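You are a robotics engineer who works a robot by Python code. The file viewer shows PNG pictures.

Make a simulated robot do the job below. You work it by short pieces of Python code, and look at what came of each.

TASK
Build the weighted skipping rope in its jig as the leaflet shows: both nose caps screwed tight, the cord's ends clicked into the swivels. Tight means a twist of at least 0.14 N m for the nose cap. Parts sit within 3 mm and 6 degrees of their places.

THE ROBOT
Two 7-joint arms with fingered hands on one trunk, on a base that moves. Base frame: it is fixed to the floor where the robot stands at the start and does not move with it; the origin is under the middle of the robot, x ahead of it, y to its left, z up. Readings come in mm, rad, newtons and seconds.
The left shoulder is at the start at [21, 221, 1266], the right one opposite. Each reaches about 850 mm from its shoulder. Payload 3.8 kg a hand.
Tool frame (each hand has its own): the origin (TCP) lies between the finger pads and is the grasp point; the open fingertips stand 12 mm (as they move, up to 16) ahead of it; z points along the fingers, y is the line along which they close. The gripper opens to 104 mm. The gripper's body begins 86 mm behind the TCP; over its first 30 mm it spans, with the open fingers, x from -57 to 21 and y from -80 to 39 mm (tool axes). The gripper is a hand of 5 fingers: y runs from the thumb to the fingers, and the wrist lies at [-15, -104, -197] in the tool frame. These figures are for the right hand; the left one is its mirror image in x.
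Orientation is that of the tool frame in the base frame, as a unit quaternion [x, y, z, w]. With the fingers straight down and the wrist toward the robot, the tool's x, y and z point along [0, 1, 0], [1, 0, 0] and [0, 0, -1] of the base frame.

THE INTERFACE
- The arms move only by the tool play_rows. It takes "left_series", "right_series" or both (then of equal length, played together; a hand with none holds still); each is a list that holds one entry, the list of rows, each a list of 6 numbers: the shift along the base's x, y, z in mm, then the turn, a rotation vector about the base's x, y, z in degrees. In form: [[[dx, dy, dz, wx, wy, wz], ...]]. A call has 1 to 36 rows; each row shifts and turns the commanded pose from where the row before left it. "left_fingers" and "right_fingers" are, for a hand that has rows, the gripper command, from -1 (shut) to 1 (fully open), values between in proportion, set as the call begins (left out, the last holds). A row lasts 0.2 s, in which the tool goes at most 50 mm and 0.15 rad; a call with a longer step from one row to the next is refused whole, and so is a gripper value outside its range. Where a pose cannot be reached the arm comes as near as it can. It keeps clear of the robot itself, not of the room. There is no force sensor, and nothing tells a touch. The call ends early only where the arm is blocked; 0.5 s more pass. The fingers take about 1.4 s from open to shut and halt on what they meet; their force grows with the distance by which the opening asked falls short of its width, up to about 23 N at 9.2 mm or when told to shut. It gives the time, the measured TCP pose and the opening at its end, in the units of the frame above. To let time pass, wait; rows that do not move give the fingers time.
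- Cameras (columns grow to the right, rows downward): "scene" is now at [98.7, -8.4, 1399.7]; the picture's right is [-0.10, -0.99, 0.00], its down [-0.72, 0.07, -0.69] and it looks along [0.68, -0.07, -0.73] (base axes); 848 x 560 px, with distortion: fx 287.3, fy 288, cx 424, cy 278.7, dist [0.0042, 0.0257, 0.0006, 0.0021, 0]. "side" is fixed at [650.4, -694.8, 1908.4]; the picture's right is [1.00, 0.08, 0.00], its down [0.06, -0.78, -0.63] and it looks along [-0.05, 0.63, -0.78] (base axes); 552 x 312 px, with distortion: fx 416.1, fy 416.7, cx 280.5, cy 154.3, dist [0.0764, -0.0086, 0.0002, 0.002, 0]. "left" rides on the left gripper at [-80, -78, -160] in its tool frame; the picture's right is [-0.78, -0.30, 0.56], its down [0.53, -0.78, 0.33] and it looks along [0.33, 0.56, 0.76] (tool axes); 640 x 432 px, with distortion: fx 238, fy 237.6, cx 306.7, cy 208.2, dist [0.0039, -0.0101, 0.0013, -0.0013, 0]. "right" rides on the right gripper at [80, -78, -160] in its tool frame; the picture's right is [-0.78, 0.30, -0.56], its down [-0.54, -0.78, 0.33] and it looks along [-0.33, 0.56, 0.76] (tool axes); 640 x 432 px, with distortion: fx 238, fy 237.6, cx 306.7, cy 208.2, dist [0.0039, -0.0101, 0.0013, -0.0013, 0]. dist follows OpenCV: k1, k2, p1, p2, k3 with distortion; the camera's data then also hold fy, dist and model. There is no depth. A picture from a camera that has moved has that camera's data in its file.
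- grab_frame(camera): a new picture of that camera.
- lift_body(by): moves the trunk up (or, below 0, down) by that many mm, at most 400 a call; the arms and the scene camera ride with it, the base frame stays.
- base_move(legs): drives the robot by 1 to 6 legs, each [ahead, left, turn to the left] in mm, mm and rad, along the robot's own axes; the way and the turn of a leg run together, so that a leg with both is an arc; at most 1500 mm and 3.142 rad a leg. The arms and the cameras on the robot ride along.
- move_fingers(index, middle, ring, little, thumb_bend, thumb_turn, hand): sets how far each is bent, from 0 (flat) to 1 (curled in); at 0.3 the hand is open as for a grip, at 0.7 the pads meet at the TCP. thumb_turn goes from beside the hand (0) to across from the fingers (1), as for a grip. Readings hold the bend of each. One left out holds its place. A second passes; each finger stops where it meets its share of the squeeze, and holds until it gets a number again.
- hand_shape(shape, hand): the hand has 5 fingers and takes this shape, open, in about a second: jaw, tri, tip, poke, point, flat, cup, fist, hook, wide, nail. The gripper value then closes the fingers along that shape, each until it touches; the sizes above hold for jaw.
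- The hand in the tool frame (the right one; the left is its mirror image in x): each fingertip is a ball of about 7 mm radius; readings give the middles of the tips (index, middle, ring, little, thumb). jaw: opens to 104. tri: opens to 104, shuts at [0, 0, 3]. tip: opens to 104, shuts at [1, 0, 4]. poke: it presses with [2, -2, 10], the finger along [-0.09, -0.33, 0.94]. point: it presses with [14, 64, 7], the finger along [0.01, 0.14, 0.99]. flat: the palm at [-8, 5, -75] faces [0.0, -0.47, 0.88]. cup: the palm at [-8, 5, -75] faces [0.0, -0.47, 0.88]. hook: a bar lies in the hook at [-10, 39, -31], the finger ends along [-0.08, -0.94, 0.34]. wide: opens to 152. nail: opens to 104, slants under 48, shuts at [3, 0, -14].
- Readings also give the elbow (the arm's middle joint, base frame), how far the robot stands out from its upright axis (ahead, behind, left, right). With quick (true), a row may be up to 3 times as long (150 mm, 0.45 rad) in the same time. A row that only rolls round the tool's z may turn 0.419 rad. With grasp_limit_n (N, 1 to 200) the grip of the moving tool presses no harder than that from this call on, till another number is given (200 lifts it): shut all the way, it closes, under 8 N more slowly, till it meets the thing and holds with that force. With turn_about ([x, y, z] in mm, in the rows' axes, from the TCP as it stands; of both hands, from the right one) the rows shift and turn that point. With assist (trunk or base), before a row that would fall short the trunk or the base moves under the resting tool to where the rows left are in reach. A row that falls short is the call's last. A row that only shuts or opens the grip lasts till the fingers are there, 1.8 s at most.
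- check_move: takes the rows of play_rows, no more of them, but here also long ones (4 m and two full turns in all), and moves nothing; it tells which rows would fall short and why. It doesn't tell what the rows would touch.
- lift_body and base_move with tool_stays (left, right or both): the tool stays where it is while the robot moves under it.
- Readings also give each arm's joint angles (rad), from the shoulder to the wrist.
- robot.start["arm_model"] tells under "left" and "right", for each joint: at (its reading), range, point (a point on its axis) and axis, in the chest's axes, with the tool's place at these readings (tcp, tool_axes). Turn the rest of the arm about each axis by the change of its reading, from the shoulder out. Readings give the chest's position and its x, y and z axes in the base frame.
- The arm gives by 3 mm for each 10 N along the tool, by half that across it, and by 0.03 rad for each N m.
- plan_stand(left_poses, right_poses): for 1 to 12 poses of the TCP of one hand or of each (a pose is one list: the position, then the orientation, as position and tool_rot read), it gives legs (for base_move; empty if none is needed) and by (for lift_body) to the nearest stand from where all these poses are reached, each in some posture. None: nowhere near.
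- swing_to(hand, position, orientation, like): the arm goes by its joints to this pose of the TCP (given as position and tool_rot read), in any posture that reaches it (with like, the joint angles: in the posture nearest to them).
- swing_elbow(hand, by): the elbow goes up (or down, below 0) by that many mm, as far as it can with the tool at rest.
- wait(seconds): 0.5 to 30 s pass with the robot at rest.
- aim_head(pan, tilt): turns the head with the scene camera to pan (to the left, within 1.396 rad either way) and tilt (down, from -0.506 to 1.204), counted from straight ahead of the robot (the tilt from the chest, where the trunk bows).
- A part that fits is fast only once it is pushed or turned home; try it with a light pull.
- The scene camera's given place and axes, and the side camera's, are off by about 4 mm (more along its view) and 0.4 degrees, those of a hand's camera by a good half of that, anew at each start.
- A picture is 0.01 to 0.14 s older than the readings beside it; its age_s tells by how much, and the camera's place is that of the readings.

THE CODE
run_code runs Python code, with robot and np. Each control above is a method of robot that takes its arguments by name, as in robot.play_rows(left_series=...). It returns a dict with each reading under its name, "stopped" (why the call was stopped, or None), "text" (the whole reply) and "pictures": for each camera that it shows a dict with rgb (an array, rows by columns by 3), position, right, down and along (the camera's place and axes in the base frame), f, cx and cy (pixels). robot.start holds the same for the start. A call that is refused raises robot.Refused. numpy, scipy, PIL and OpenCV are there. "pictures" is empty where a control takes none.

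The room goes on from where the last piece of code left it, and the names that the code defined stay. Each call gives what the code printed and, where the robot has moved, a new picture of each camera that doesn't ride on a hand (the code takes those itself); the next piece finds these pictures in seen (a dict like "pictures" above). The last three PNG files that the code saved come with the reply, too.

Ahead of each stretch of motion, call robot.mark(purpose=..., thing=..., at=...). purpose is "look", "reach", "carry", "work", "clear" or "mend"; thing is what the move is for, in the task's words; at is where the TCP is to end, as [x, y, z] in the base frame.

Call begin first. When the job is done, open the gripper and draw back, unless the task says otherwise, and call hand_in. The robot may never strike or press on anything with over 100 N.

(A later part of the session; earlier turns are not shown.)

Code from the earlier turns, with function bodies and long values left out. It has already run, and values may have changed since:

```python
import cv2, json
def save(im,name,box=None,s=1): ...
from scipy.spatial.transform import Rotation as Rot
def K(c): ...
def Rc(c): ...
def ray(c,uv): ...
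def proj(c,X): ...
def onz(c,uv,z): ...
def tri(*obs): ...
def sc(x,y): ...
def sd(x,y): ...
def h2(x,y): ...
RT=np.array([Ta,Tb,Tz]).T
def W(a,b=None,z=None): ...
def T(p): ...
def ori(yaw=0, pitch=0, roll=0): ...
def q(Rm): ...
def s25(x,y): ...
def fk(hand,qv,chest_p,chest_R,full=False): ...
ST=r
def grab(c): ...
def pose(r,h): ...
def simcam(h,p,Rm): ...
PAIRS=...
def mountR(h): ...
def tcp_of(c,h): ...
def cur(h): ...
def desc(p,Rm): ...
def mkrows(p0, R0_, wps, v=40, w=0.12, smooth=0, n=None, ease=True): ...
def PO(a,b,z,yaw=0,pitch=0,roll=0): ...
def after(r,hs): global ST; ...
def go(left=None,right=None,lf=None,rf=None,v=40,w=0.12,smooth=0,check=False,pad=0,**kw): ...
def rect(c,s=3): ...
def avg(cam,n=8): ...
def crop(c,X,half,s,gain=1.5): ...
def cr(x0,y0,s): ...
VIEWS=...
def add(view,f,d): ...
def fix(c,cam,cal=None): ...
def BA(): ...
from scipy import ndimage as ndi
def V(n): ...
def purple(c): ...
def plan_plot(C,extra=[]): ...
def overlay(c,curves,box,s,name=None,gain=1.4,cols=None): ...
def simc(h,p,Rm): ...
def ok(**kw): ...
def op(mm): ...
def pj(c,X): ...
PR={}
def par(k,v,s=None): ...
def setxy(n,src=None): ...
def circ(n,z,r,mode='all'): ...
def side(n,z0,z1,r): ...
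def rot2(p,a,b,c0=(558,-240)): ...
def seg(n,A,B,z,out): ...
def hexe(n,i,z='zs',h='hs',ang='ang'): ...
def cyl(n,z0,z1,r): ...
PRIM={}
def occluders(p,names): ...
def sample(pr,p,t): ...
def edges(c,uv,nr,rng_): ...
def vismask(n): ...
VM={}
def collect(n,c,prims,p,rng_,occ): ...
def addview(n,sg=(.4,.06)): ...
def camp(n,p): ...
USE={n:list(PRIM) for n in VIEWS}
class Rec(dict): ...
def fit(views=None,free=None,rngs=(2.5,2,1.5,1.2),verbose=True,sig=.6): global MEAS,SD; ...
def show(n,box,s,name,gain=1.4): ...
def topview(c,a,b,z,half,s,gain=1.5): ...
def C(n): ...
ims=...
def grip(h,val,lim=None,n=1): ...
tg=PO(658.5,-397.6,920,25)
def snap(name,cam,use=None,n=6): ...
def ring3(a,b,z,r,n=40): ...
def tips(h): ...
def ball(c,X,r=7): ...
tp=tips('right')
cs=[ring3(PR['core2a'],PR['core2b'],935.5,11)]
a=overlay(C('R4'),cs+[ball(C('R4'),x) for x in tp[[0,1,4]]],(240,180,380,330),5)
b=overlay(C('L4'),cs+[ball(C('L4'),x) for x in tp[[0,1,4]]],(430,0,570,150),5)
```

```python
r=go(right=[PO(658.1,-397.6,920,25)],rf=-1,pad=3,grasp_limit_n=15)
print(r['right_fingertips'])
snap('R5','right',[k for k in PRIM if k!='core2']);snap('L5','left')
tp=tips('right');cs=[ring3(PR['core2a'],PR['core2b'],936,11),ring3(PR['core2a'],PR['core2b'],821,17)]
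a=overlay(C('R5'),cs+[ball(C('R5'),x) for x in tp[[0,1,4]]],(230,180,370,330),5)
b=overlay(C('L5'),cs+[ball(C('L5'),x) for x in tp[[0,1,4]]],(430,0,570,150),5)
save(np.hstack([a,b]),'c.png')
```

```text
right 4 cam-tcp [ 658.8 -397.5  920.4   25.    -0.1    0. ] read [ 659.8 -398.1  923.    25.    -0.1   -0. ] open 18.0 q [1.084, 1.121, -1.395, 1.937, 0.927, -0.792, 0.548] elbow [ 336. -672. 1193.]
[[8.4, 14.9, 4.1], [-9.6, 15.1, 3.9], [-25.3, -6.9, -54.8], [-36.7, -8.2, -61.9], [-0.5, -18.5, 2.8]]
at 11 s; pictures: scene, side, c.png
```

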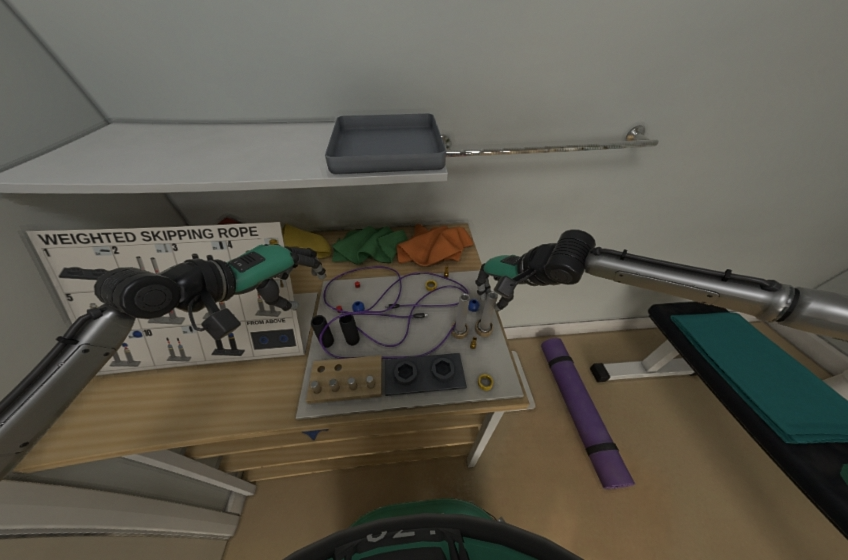

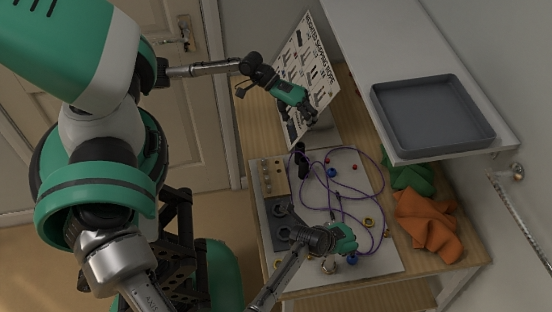

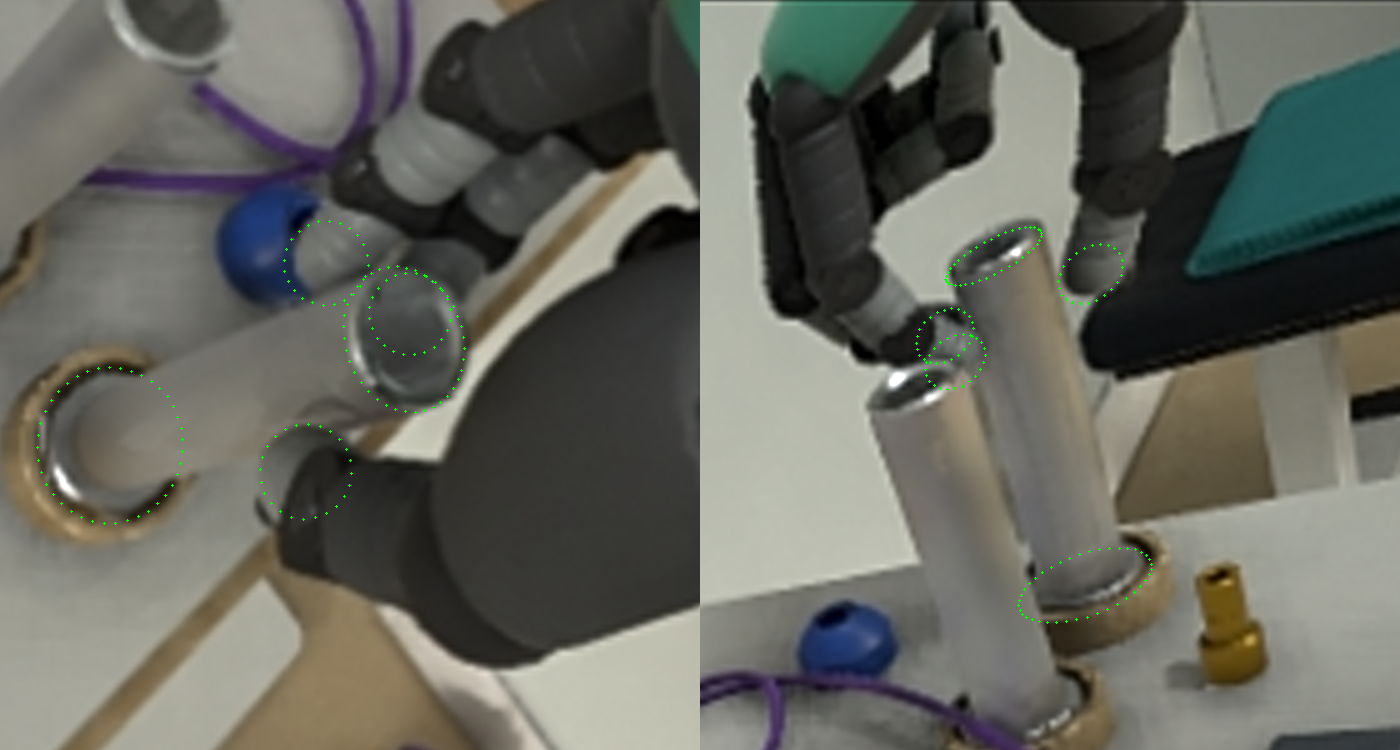

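```python
p,Rm=cur('right');G0=(p,Rm);off=T(p)[:2]-[PR['core2a'],PR['core2b']];print(off)
tg=PO(PR['sockLa']+off[0],PR['sockLb']+off[1],948,25)
robot.mark(purpose='carry',thing='first handle core to the left socket of the jig',at=(tg[0]-[0,0,20]).tolist())
wp=[PO(*T(p)[:2],950,25),PO(650,-395,980,25),PO(590,-360,980,25),PO(560,-230,972,25),PO(*T(tg[0])[:2],962,25),tg]
if ok(right=wp,v=25):
    r=go(right=wp,v=25);print(r['right_fingertips'])
    snap('R6','right',[k for k in PRIM if k not in('core2','sockL')]);snap('L6','left');snap('S6','scene')
    cs=[ring3(PR['sockLa'],PR['sockLb'],z,r_) for z,r_ in ((963.6,11),(837,17),(849,17))]
    a=overlay(C('R6'),cs,(200,180,370,330),4.5)
    b=overlay(C('L6'),cs,(460,30,630,255),3)
    save(np.hstack([a,b]),'c.png');save(VIEWS['L6'][1],'l.png',s=2);save(VIEWS['R6'][1],'r.png',s=2)
```

```text
[-0.173289   -0.32647184]
right 5 cam-tcp [ 559.9 -203.6  949.3   25.    -0.1   -0.1] read [ 560.2 -204.6  949.    25.    -0.1   -0. ] open 13.0 q [1.114, 0.691, -1.489, 2.194, 0.553, -1.283, 1.115] elbow [ 411. -588. 1149.]
[[8.3, 12.5, 4.0], [-8.7, 11.8, 3.2], [-25.2, -5.4, -64.9], [-37.6, -6.1, -70.4], [-0.6, -15.3, 3.7]]
at 14 s; pictures: scene, side, c.png, l.png, r.png
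```

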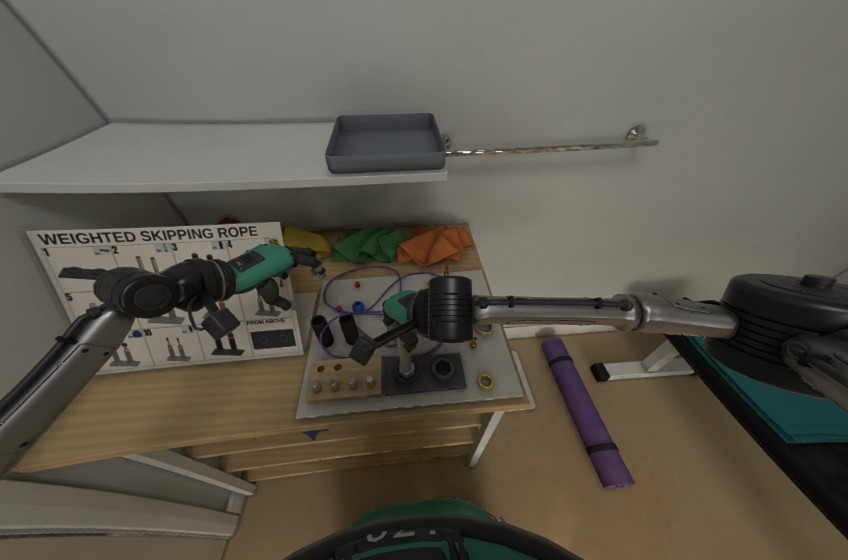

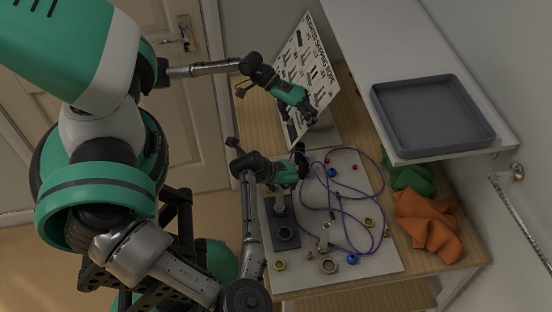

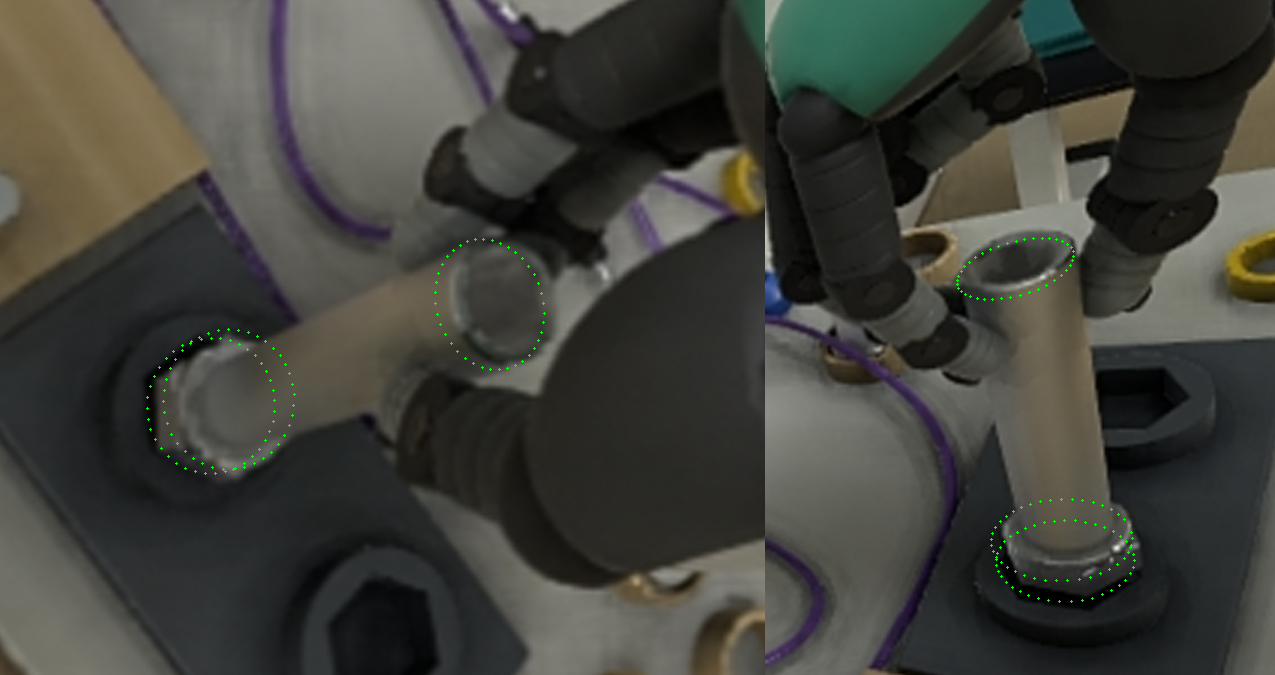

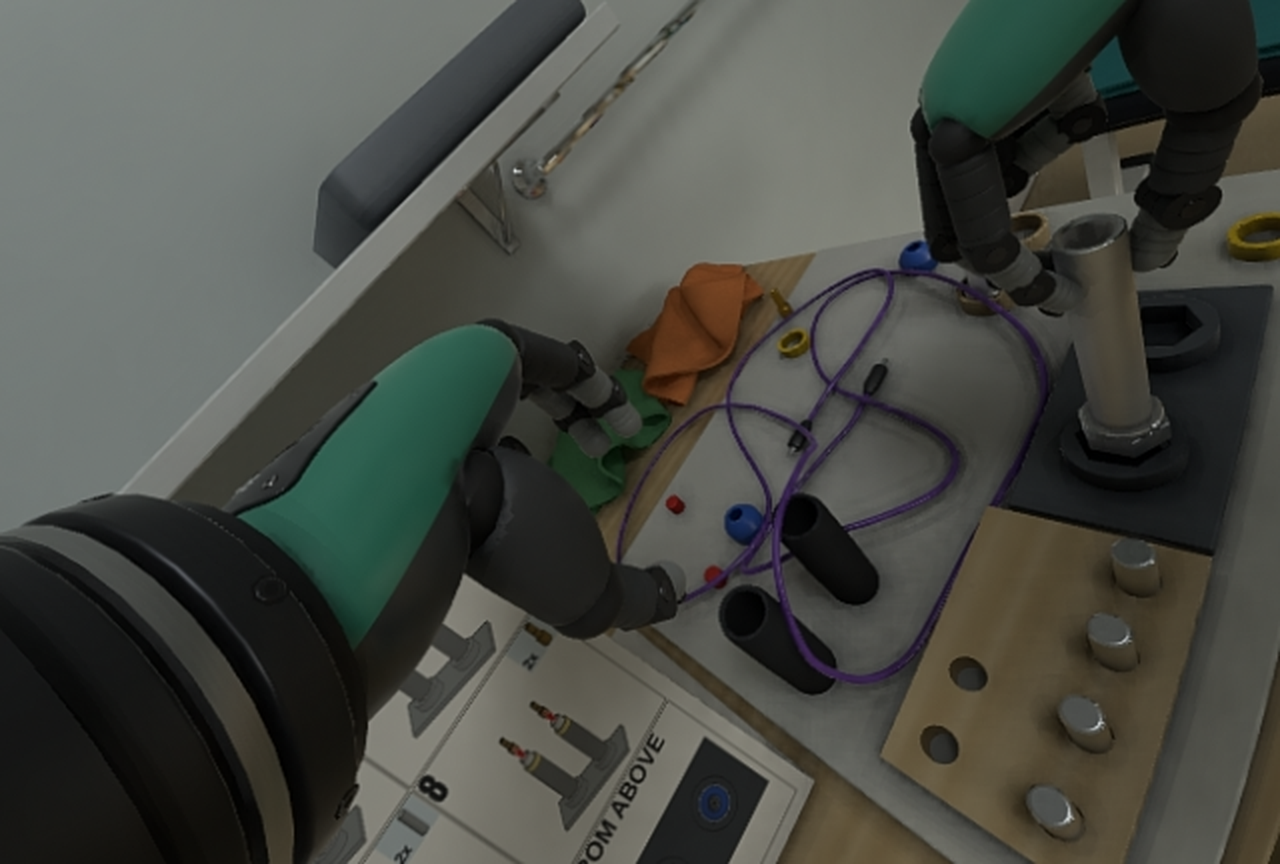

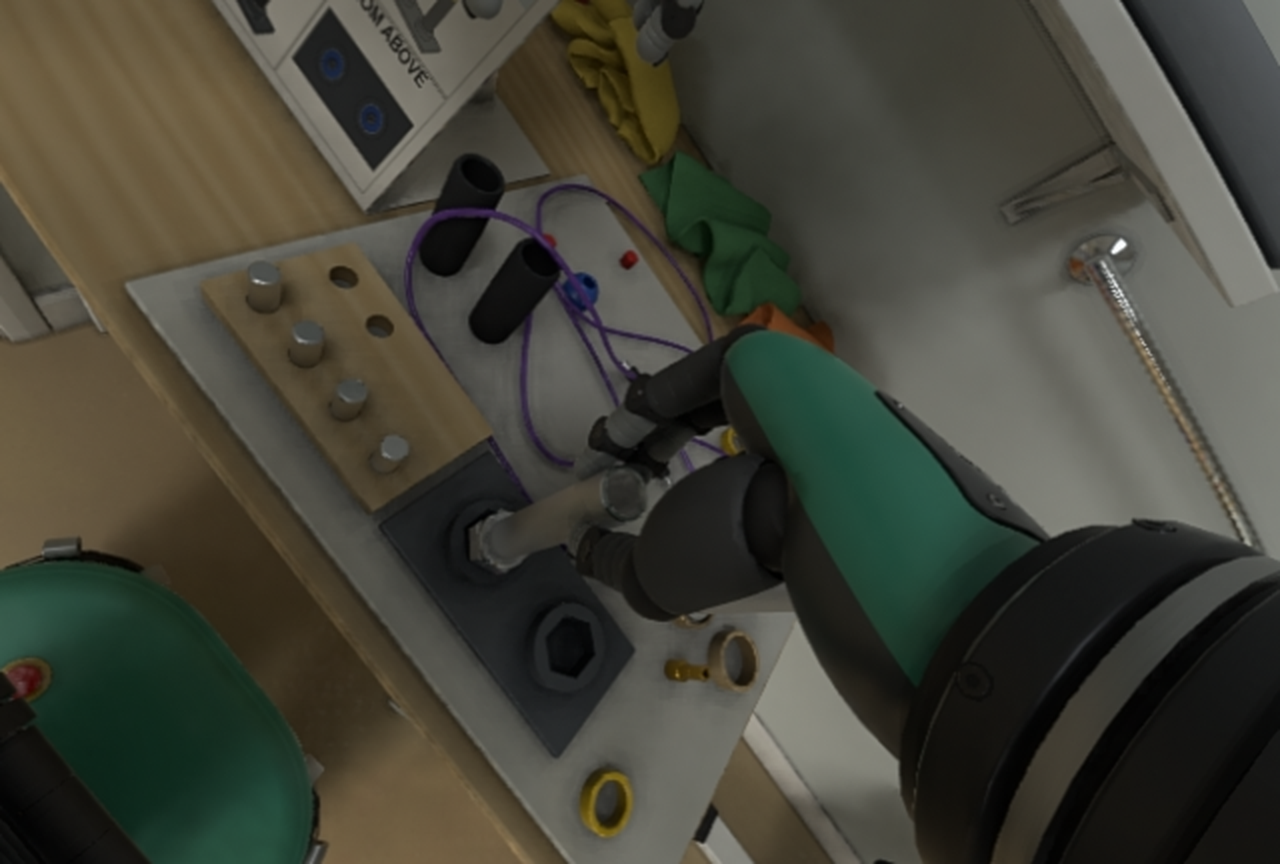

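```python
def heldcyl(n,z0,z1,r,zref):
    tl=lambda p,z:np.c_[(z-zref)*p[n+'ta']/57.3,(z-zref)*p[n+'tb']/57.3]
    g=lambda p,v:p[v] if isinstance(v,str) else v
    return ('side',n,lambda p:(p[n+'a'],p[n+'b'],g(p,z0),g(p,z1),g(p,r)),tl)
def vk(*vs): return ['%s_%d'%(n,i) for n in vs for i in range(6)]
def axis_at(n,z,zref): return PR[n+'a']+(z-zref)*PR[n+'ta']/57.3,PR[n+'b']+(z-zref)*PR[n+'tb']/57.3
def sethold(n,a,b,ts=3): par(n+'a',a);par(n+'b',b);par(n+'ta',0,ts);par(n+'tb',0,ts)
STAT=[k for k in PRIM]
sethold('H',560,-203.3);PRIM['H']=[heldcyl('H',850,965,'rc',838)]
USE['R6']=['sockR','jig','rack','mat','w1','w2','w3','w4','ring1','sleeve1','sleeve2','red1','H']
USE['L6']=['rack','mat','w1','w2','w3','w4','ring2','sleeve1','sleeve2','red1','jig','H']
fit(['R6','L6'],free=vk('R6','L6')+['Ha','Hb','Hta','Htb'],rngs=(2.5,1.5,1.2))
print('off',PR['Ha']-PR['sockLa'],PR['Hb']-PR['sockLb'],PR['Hta'],PR['Htb'])
def hexpts(a,b,z,h,ang=0):
    R_=h/np.cos(np.pi/6);t=np.radians(ang+60*np.arange(7));v=np.c_[a+R_*np.cos(t),b+R_*np.sin(t),np.full(7,z)]
    return W(np.concatenate([v[i]+(v[i+1]-v[i])*np.linspace(0,1,6)[:,None] for i in range(6)]))
def zoom(n,X,half,s,curves=[],gain=1.6,cols=None):
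    c=C(n);u=pj(c,np.atleast_2d(X))[0].round().astype(int);return overlay(c,curves,(u[0]-half,u[1]-half,u[0]+half,u[1]+half),s,None,gain,cols)
X=W(PR['Ha'],PR['Hb'],840)
cs=[hexpts(PR['Ha'],PR['Hb'],838.5,14.5),hexpts(PR['sockLa'],PR['sockLb'],PR['zs'],15.5)]
cols=[(0,255,0),(255,0,0)]
save(np.vstack([np.hstack([zoom('L6',X,36,8,k,2,cols),zoom('R6',X,24,12,k,2,cols)]) for k in ([],cs)]),'c.png')
save(np.hstack([show('L6',(500,90,620,250),5,None),show('R6',(210,190,350,350),5,None)]),'d.png')
```

```text
R6 425 mad 0.18 [-0.3   0.6   0.53  0.1   0.02 -0.02]
L6 436 mad 0.15 [-0.35  0.07  0.08  0.04  0.03  0.03]
Ha 558.2(0.3), Hb -204.7(0.5), Hta 0.9(0.2), Htb 0.4(0.4)
off -1.3866985999346753 -2.29138158027601 0.9301665139687341 0.3567540118672667
at 14 s; pictures: c.png, d.png
```

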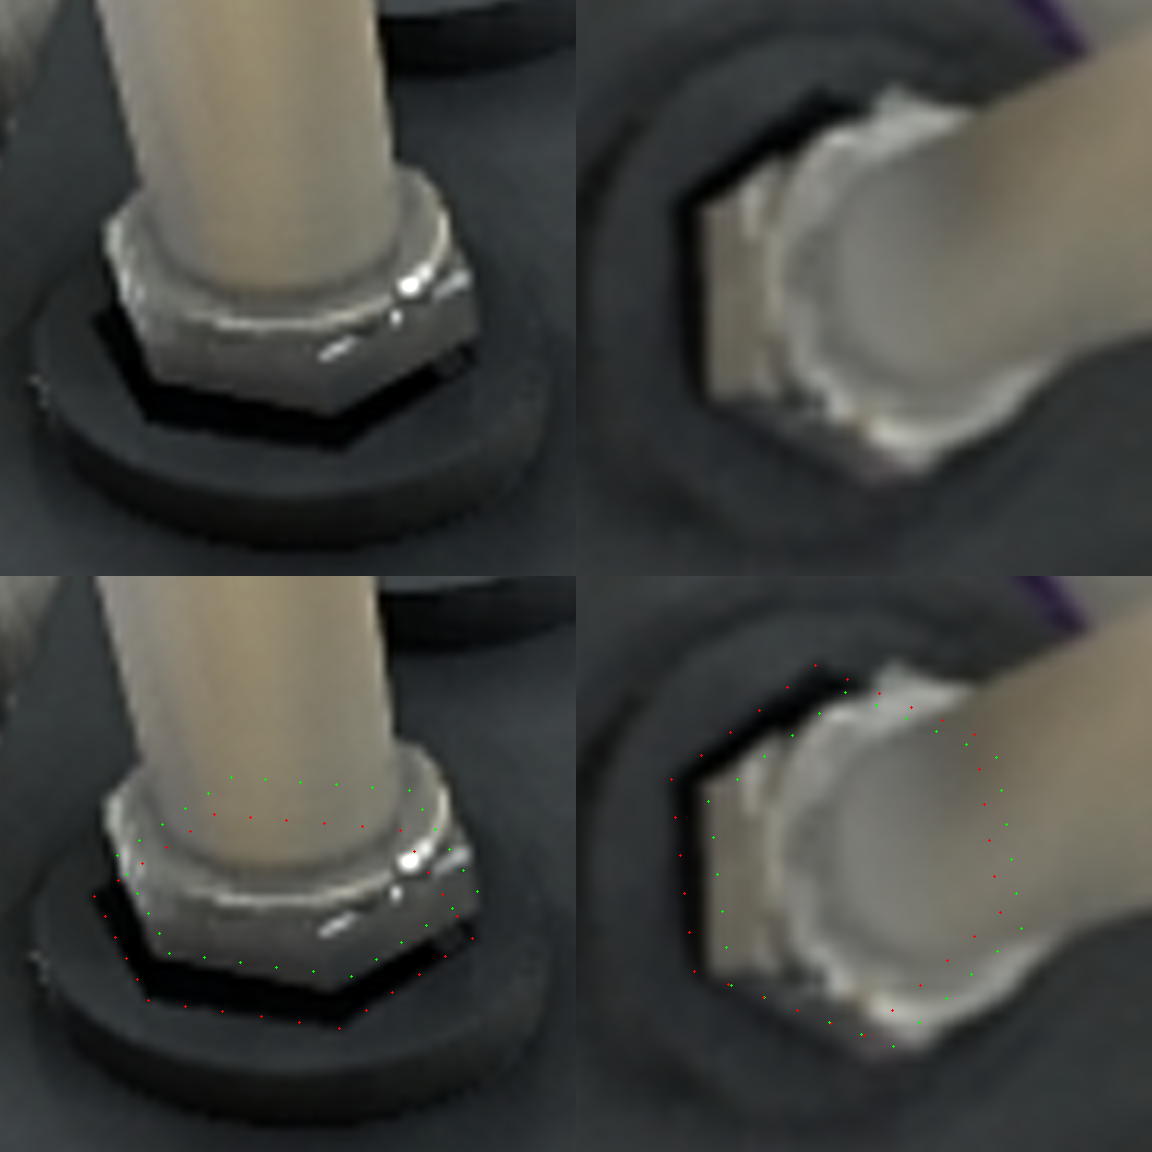

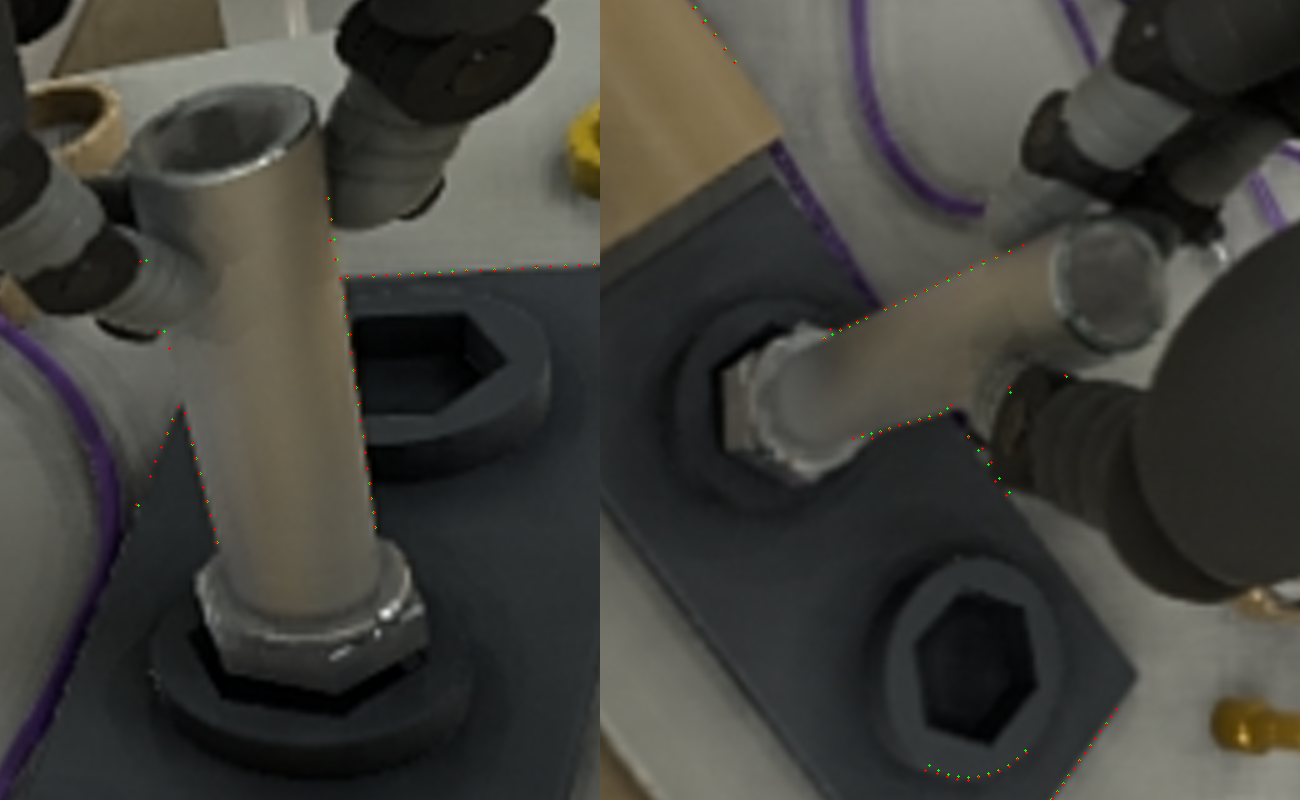

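```python
par('Hz',837.5);par('Hh',15);par('Hang',0)
def hexnear(n,z,h,ang):
    out=[]
    for i in range(6):
        e=hexe(n,i,z,h,ang);t=np.radians(60*i+30);out.append((e[0],e[1],e[2],(-np.cos(t),-np.sin(t))))
    return out
PRIM['H']=[heldcyl('H',850,935,'rc',838)]+hexnear('H','Hz','Hh','Hang')
for n in('sockL','sockR'): PRIM[n+'near']=hexnear(n,'zs','hs','ang')+[circ(n,'zs','rs','near')]
for v in('R6','L6'): USE[v].append('sockLnear')
fit(['R6','L6'],free=vk('R6','L6')+['Ha','Hb','Hta','Htb','Hz','Hh','Hang'],rngs=(1.5,1.2,1.2))
print('off',PR['Ha']-PR['sockLa'],PR['Hb']-PR['sockLb'],PR['Hta'],PR['Htb'])
save(np.hstack([show('L6',(520,180,610,250),7,None,2),show('R6',(215,235,295,305),7,None,2)]),'d.png')
```

```text
R6 470 mad 0.18 [-0.27  0.57  0.56  0.1   0.02 -0.01]
L6 482 mad 0.14 [-0.37  0.06  0.06  0.04  0.03  0.03]
Ha 558.4(0.2), Hang -5.4(1.7), Hb -204.7(0.4), Hh 15.1(0.3), Hta 0.7(0.2), Htb 0.4(0.4), Hz 836.9(0.8)
off -1.2357119391280094 -2.3150454901546027 0.7165505290481401 0.37499934434072746
at 14 s; pictures: d.png
```

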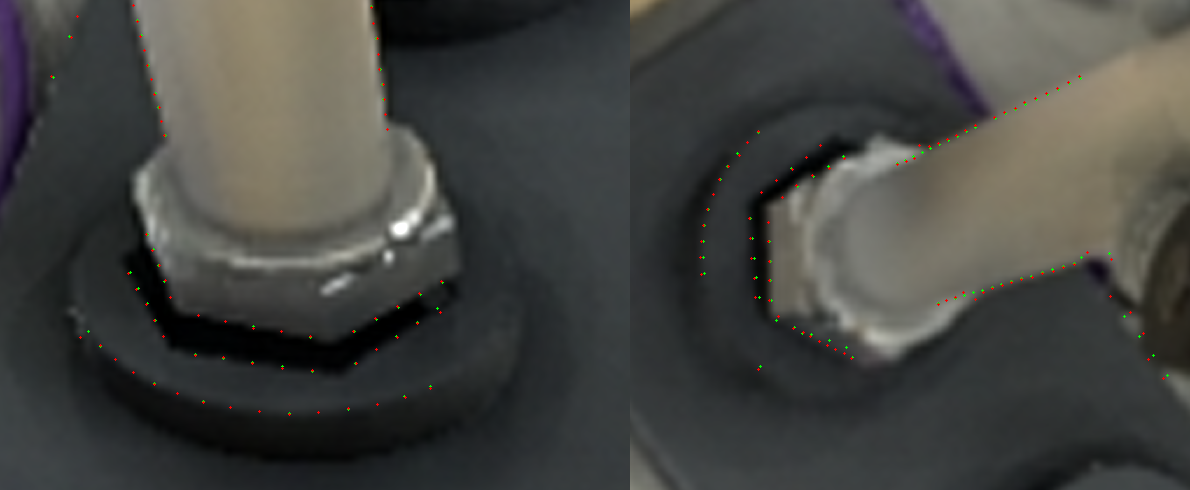

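```python
def corr(h,X,Xt,dyaw=0,ta=0,tb=0):
    # move held point X (table frame) to Xt, undoing tilt (ta,tb: top leaning to +a,+b) and turning by dyaw
    p,Rm=cur(h);Rr=RT@Rot.from_rotvec(np.radians([tb,-ta,dyaw])).as_matrix()@RT.T
    return (W(Xt)+Rr@(p-W(X)),Rr@Rm)
tg=corr('right',[PR['Ha'],PR['Hb'],PR['Hz']],[PR['sockLa'],PR['sockLb'],834],5,.7,.3);print(desc(*tg))
r=go(right=[tg],v=5,w=.05)
BASE6=[k for k in USE['R6']];BASEL=[k for k in USE['L6']]
snap('R7','right',BASE6);snap('L7','left',BASEL)
PR['Ha']=PR['sockLa'];PR['Hb']=PR['sockLb'];PR['Hz']=834;PR['Hang']=0;PR['Hta']=PR['Htb']=0;PR['Hh']=15
fit(['R7','L7'],free=vk('R7','L7')+['Ha','Hb','Hta','Htb','Hz','Hang'],rngs=(1.5,1.2,1.0))
print('off',PR['Ha']-PR['sockLa'],PR['Hb']-PR['sockLb'],PR['Hta'],PR['Htb'])
save(np.hstack([show('L7',(520,180,610,250),7,None,2),show('R7',(215,235,295,305),7,None,2)]),'d.png')
```

```text
[ 559.6 -201.8  946.5   30.     0.7   -0.1]
right 6 cam-tcp [ 561.1 -202.   946.2   30.     0.7   -0.4] read [ 560.8 -203.   947.7   30.     0.7   -0.3] open 13.0 q [1.115, 0.716, -1.497, 2.19, 0.565, -1.208, 1.033] elbow [ 408. -593. 1154.]
R7 458 mad 0.21 [-0.4   0.39  0.28  0.09  0.02 -0.22]
L7 487 mad 0.14 [-0.21 -0.08 -0.03  0.04  0.03  0.04]
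Ha 560.9(0.2), Hang -0.4(2.0), Hb -203.2(0.3), Hta -0.5(0.2), Htb 0.9(0.4), Hz 833.8(0.7)
off 1.306828374518318 -0.8655259855310931 -0.5103149625118892 0.8959569492733749
at 15 s; pictures: scene, side, d.png
```

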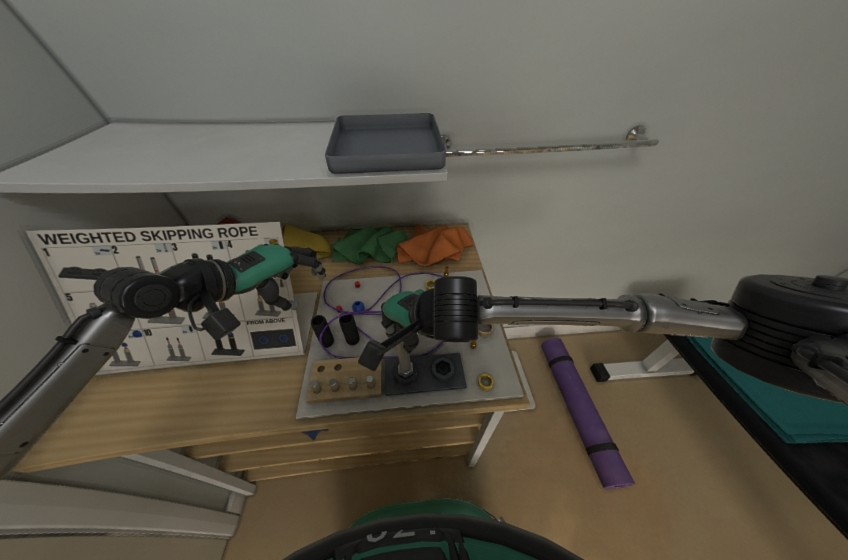

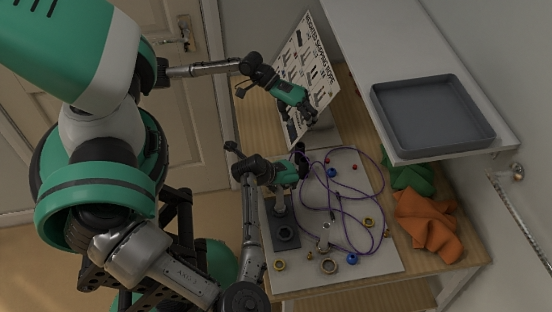

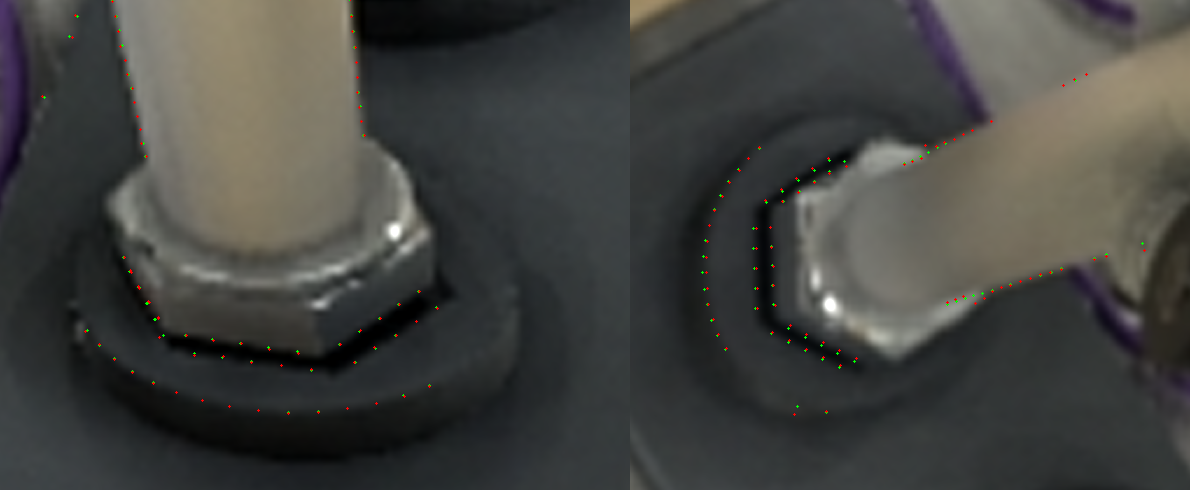

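```python
def rel(h,rows,fing=None,**kw):
    # rows in table frame: [da,db,dz,(wa,wb,wz)]
    R_=[np.r_[W(x[:3]),W(x[3:]) if len(x)>3 else [0,0,0]].round(4).tolist() for x in rows]
    a={h+'_series':[R_]}
    if fing is not None: a[h+'_fingers']=fing
    r=robot.play_rows(**a,**kw);after(r,[h]);return r
r=rel('right',[[-1.0,.6,0],[0,0,0],[0,0,-2.5],[0,0,-2.5]])
snap('R8','right',BASE6);snap('L8','left',BASEL)
PR['Ha']=PR['sockLa'];PR['Hb']=PR['sockLb'];PRIM['H']=[heldcyl('H',850,935,'rc',832)]
fit(['R8','L8'],free=vk('R8','L8')+['Ha','Hb','Hta','Htb'],rngs=(1.5,1.2,1.0))
print('off',PR['Ha']-PR['sockLa'],PR['Hb']-PR['sockLb'],PR['Hta'],PR['Htb'])
save(np.hstack([show('L8',(520,180,610,250),7,None,2),show('R8',(215,235,295,305),7,None,2)]),'d.png')
```

```text
right 7 cam-tcp [ 559.2 -201.7  940.6   30.     0.7   -0.3] read [ 559.5 -202.5  942.8   30.     0.7   -0.2] open 13.5 q [1.107, 0.712, -1.503, 2.187, 0.552, -1.203, 1.038] elbow [ 412. -592. 1150.]
R8 449 mad 0.17 [ 0.01 -0.18 -0.81 -0.01  0.   -0.01]
L8 476 mad 0.16 [-0.19 -0.14 -0.09  0.02  0.02  0.02]
Ha 559.2(0.3), Hb -202.5(0.6), Hta -0.3(0.3), Htb 0.5(0.6)
off -0.4093340485110275 -0.1667543342898341 -0.3252331237454399 0.5039373359813297
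at 16 s; pictures: scene, side, d.png
```

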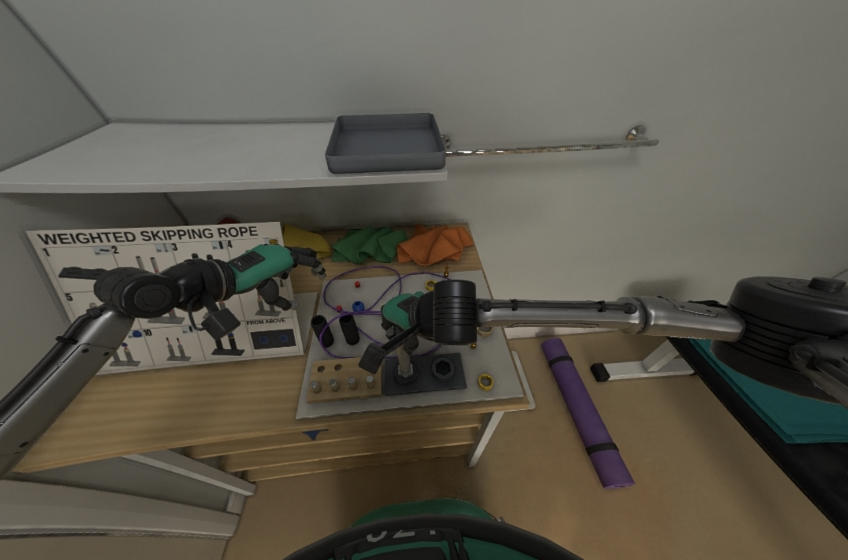

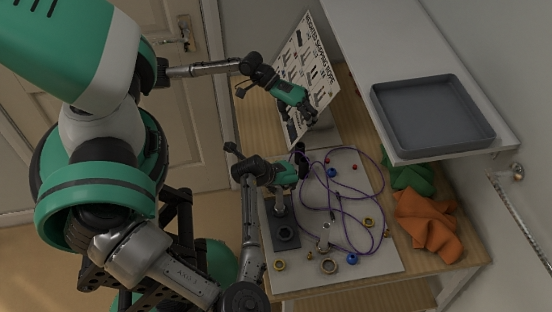

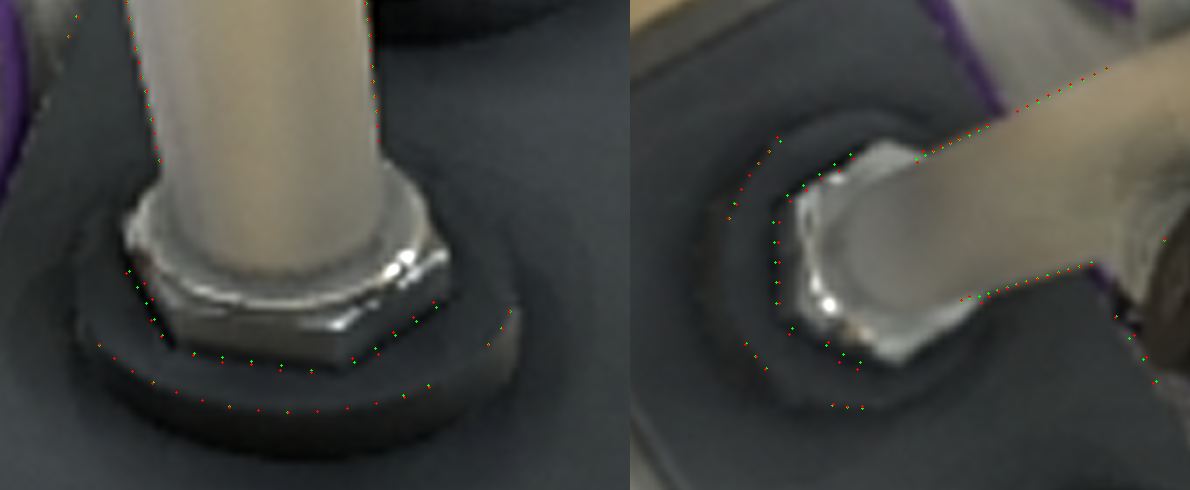

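```python
best=[]
for z in np.arange(812,829,.5):
    sc_=0
    for v in('R3','L3','R4'):
        c=C(v);o=T(c['position'])
        for n in('sockL','sockR'):
            for i in range(6):
                t=np.radians(60*i+30);nrm=np.array([np.cos(t),np.sin(t)]);d=o[:2]-[PR[n+'a'],PR[n+'b']]
                if nrm@d/np.linalg.norm(d)>-.7: continue
                PR['tmpz']=z;e=hexe(n,i,'tmpz');tt=np.linspace(.3,.7,5);uv=pj(c,W(sample(e,PR,tt)));PR['tmpz']=z+.8;uv2=pj(c,W(sample(e,PR,tt)));PR['tmpz']=z-.8;uv1=pj(c,W(sample(e,PR,tt)))
                g=VIEWS[v][1]['rgb'].mean(2);sc_+=(ndi.map_coordinates(g,uv1[:,::-1].T,order=1)-ndi.map_coordinates(g,uv2[:,::-1].T,order=1)).mean()
    best.append((float(z),round(float(sc_),1)))
print(best)
```

```text
[(812.0, 2.6), (812.5, 2.5), (813.0, 2.6), (813.5, 3.0), (814.0, 3.5), (814.5, 3.8), (815.0, 4.8), (815.5, 8.0), (816.0, 15.8), (816.5, 25.8), (817.0, 36.2), (817.5, 41.7), (818.0, 41.6), (818.5, 36.7), (819.0, 29.0), (819.5, 19.6), (820.0, 11.4), (820.5, 4.7), (821.0, 1.4), (821.5, -1.1), (822.0, -3.0), (822.5, -4.2), (823.0, -4.6), (823.5, -4.7), (824.0, -4.7), (824.5, -4.7), (825.0, -4.9), (825.5, -5.3), (826.0, -5.5), (826.5, -5.6), (827.0, -5.4), (827.5, -4.0), (828.0, -4.3), (828.5, -7.1)]
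at 16 s; pictures: none, as the robot has not moved
```

```python
r=rel('right',[[0,0,-4],[0,0,-4],[0,0,-3.5]])
robot.mark(purpose='clear',thing='first handle core',at=W(559,-202,975).tolist())
r=grip('right',op(46))
snap('L9','left',BASEL);snap('R9','right',BASE6)
p,Rm=cur('right')
tg=PO(659.1+.3,-337.3+.2,920,25)
robot.mark(purpose='reach',thing='second handle core',at=tg[0].tolist())
wp=[PO(*T(p)[:2],960,30),PO(570,-215,975,30),PO(650,-325,975,25),PO(659.4,-337.1,958,25),tg]
if ok(right=wp,v=30): r=go(right=wp,v=30)
snap('R10','right');snap('L10','left')
tp=tips('right');cs=[ring3(PR['core1a'],PR['core1b'],936,11),ring3(PR['sockLa'],PR['sockLb'],944,11)]
a=overlay(C('R10'),cs+[ball(C('R10'),x) for x in tp[[0,1,4]]],(230,180,370,330),5)
b=overlay(C('L10'),cs+[ball(C('L10'),x) for x in tp[[0,1,4]]],(430,0,640,250),3)
save(np.hstack([a,b]),'c.png')
```

```text
right 8 cam-tcp [ 558.9 -200.7  930.4   30.     0.7   -0.2] read [ 560.7 -201.8  931.3   30.     0.7   -0.1] open 13.5 q [1.084, 0.709, -1.517, 2.169, 0.522, -1.183, 1.042] elbow [ 409. -591. 1149.]
right 9 cam-tcp [ 558.8 -200.8  930.8   30.     0.7   -0.2] read [ 560.6 -202.   931.6   30.     0.7   -0.1] open 45.5 q [1.086, 0.709, -1.515, 2.169, 0.522, -1.183, 1.042] elbow [ 409. -591. 1149.]
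[[9.2, 29.7, 4.2], [-9.2, 29.3, 3.8], [-25.1, -5.5, -55.6], [-36.4, -7.9, -62.8], [-0.2, -31.4, 3.0]]
right 10 cam-tcp [ 657.5 -336.2  918.1   25.     0.1    0.3] read [ 657.8 -338.5  918.1   25.    -0.     0.4] open 45.5 q [1.117, 0.976, -1.445, 1.937, 0.805, -0.871, 0.716] elbow [ 364. -647. 1178.]
at 21 s; pictures: scene, side, c.png
```

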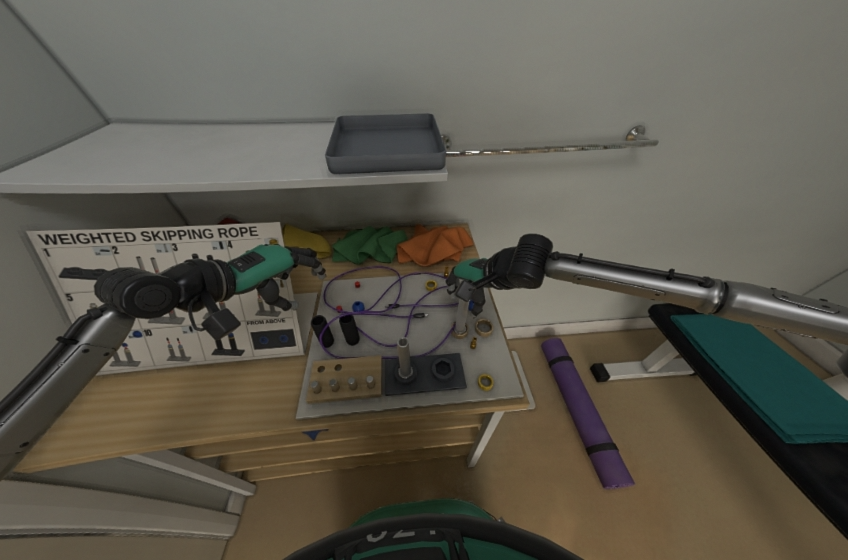

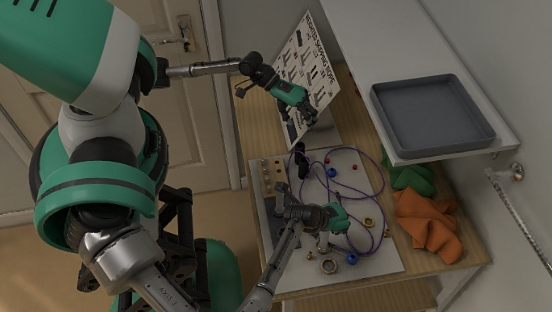

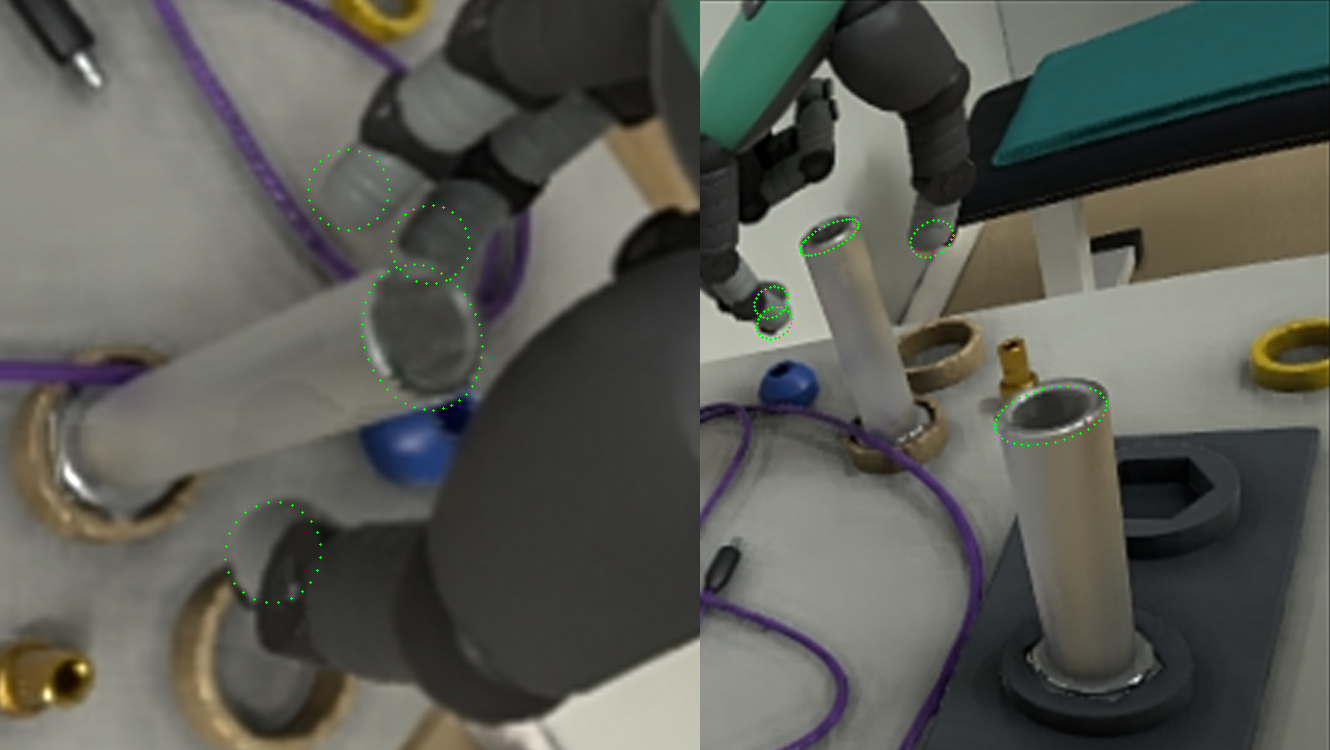

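```python
r=go(right=[PO(659.2,-337.2,920,25)],rf=-1,pad=5,grasp_limit_n=15)
print(r['right_fingertips'])
p,Rm=cur('right');off=T(p)[:2]-[PR['core1a'],PR['core1b']];print(off)
tg=PO(PR['sockRa']+.3,PR['sockRb']+.7,947.5,27)
robot.mark(purpose='carry',thing='second handle core to the right socket of the jig',at=(tg[0]-[0,0,19]).tolist())
a0,b0=T(p)[:2]
wp=[PO(a0,b0,935,25),PO(a0-7,b0-9,943,25),PO(a0-10,b0-11,960,25),PO(a0-20,b0-8,978,25),PO(570,-288,975,27),PO(*T(tg[0])[:2],962,27),tg]
if r['right_opening']>8 and ok(right=wp,v=14):
    r=go(right=wp,v=14);print(r['right_fingertips'])
    snap('R11','right',['sockL','jig','rack','mat','w1','w2','w3','w4','ring1','sleeve1','sleeve2','red1','H','sockRnear']);snap('L11','left',['rack','mat','w1','w2','w3','w4','ring2','sleeve1','sleeve2','red1','sockLnear','H','sockRnear']);snap('S11','scene')
    save(VIEWS['L11'][1],'l.png',s=2);save(VIEWS['R11'][1],'r.png',s=2)
```

```text
right 11 cam-tcp [ 661.1 -337.4  921.    25.    -0.2   -0.2] read [ 660.9 -339.1  921.6   25.    -0.2   -0.1] open 12.4 q [1.126, 0.969, -1.442, 1.932, 0.812, -0.883, 0.707] elbow [ 369. -648. 1183.]
[[8.8, 11.7, 4.3], [-9.7, 9.0, 3.4], [-25.1, -6.8, -56.1], [-36.3, -8.4, -61.4], [0.3, -20.7, 2.9]]
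[ 1.98783774 -0.06199097]
right 12 cam-tcp [ 559.7 -281.4  946.    26.9   -0.1   -0. ] read [ 560.3 -282.4  948.2   27.1   -0.2    0.1] open 11.5 q [1.086, 0.991, -1.459, 2.297, 0.623, -1.103, 0.967] elbow [ 362. -650. 1177.]
[[8.8, 11.7, 4.3], [-8.4, 6.8, 3.0], [-24.8, -3.7, -65.8], [-37.0, -5.9, -71.3], [0.0, -16.3, 2.2]]
at 27 s; pictures: scene, side, l.png, r.png
```

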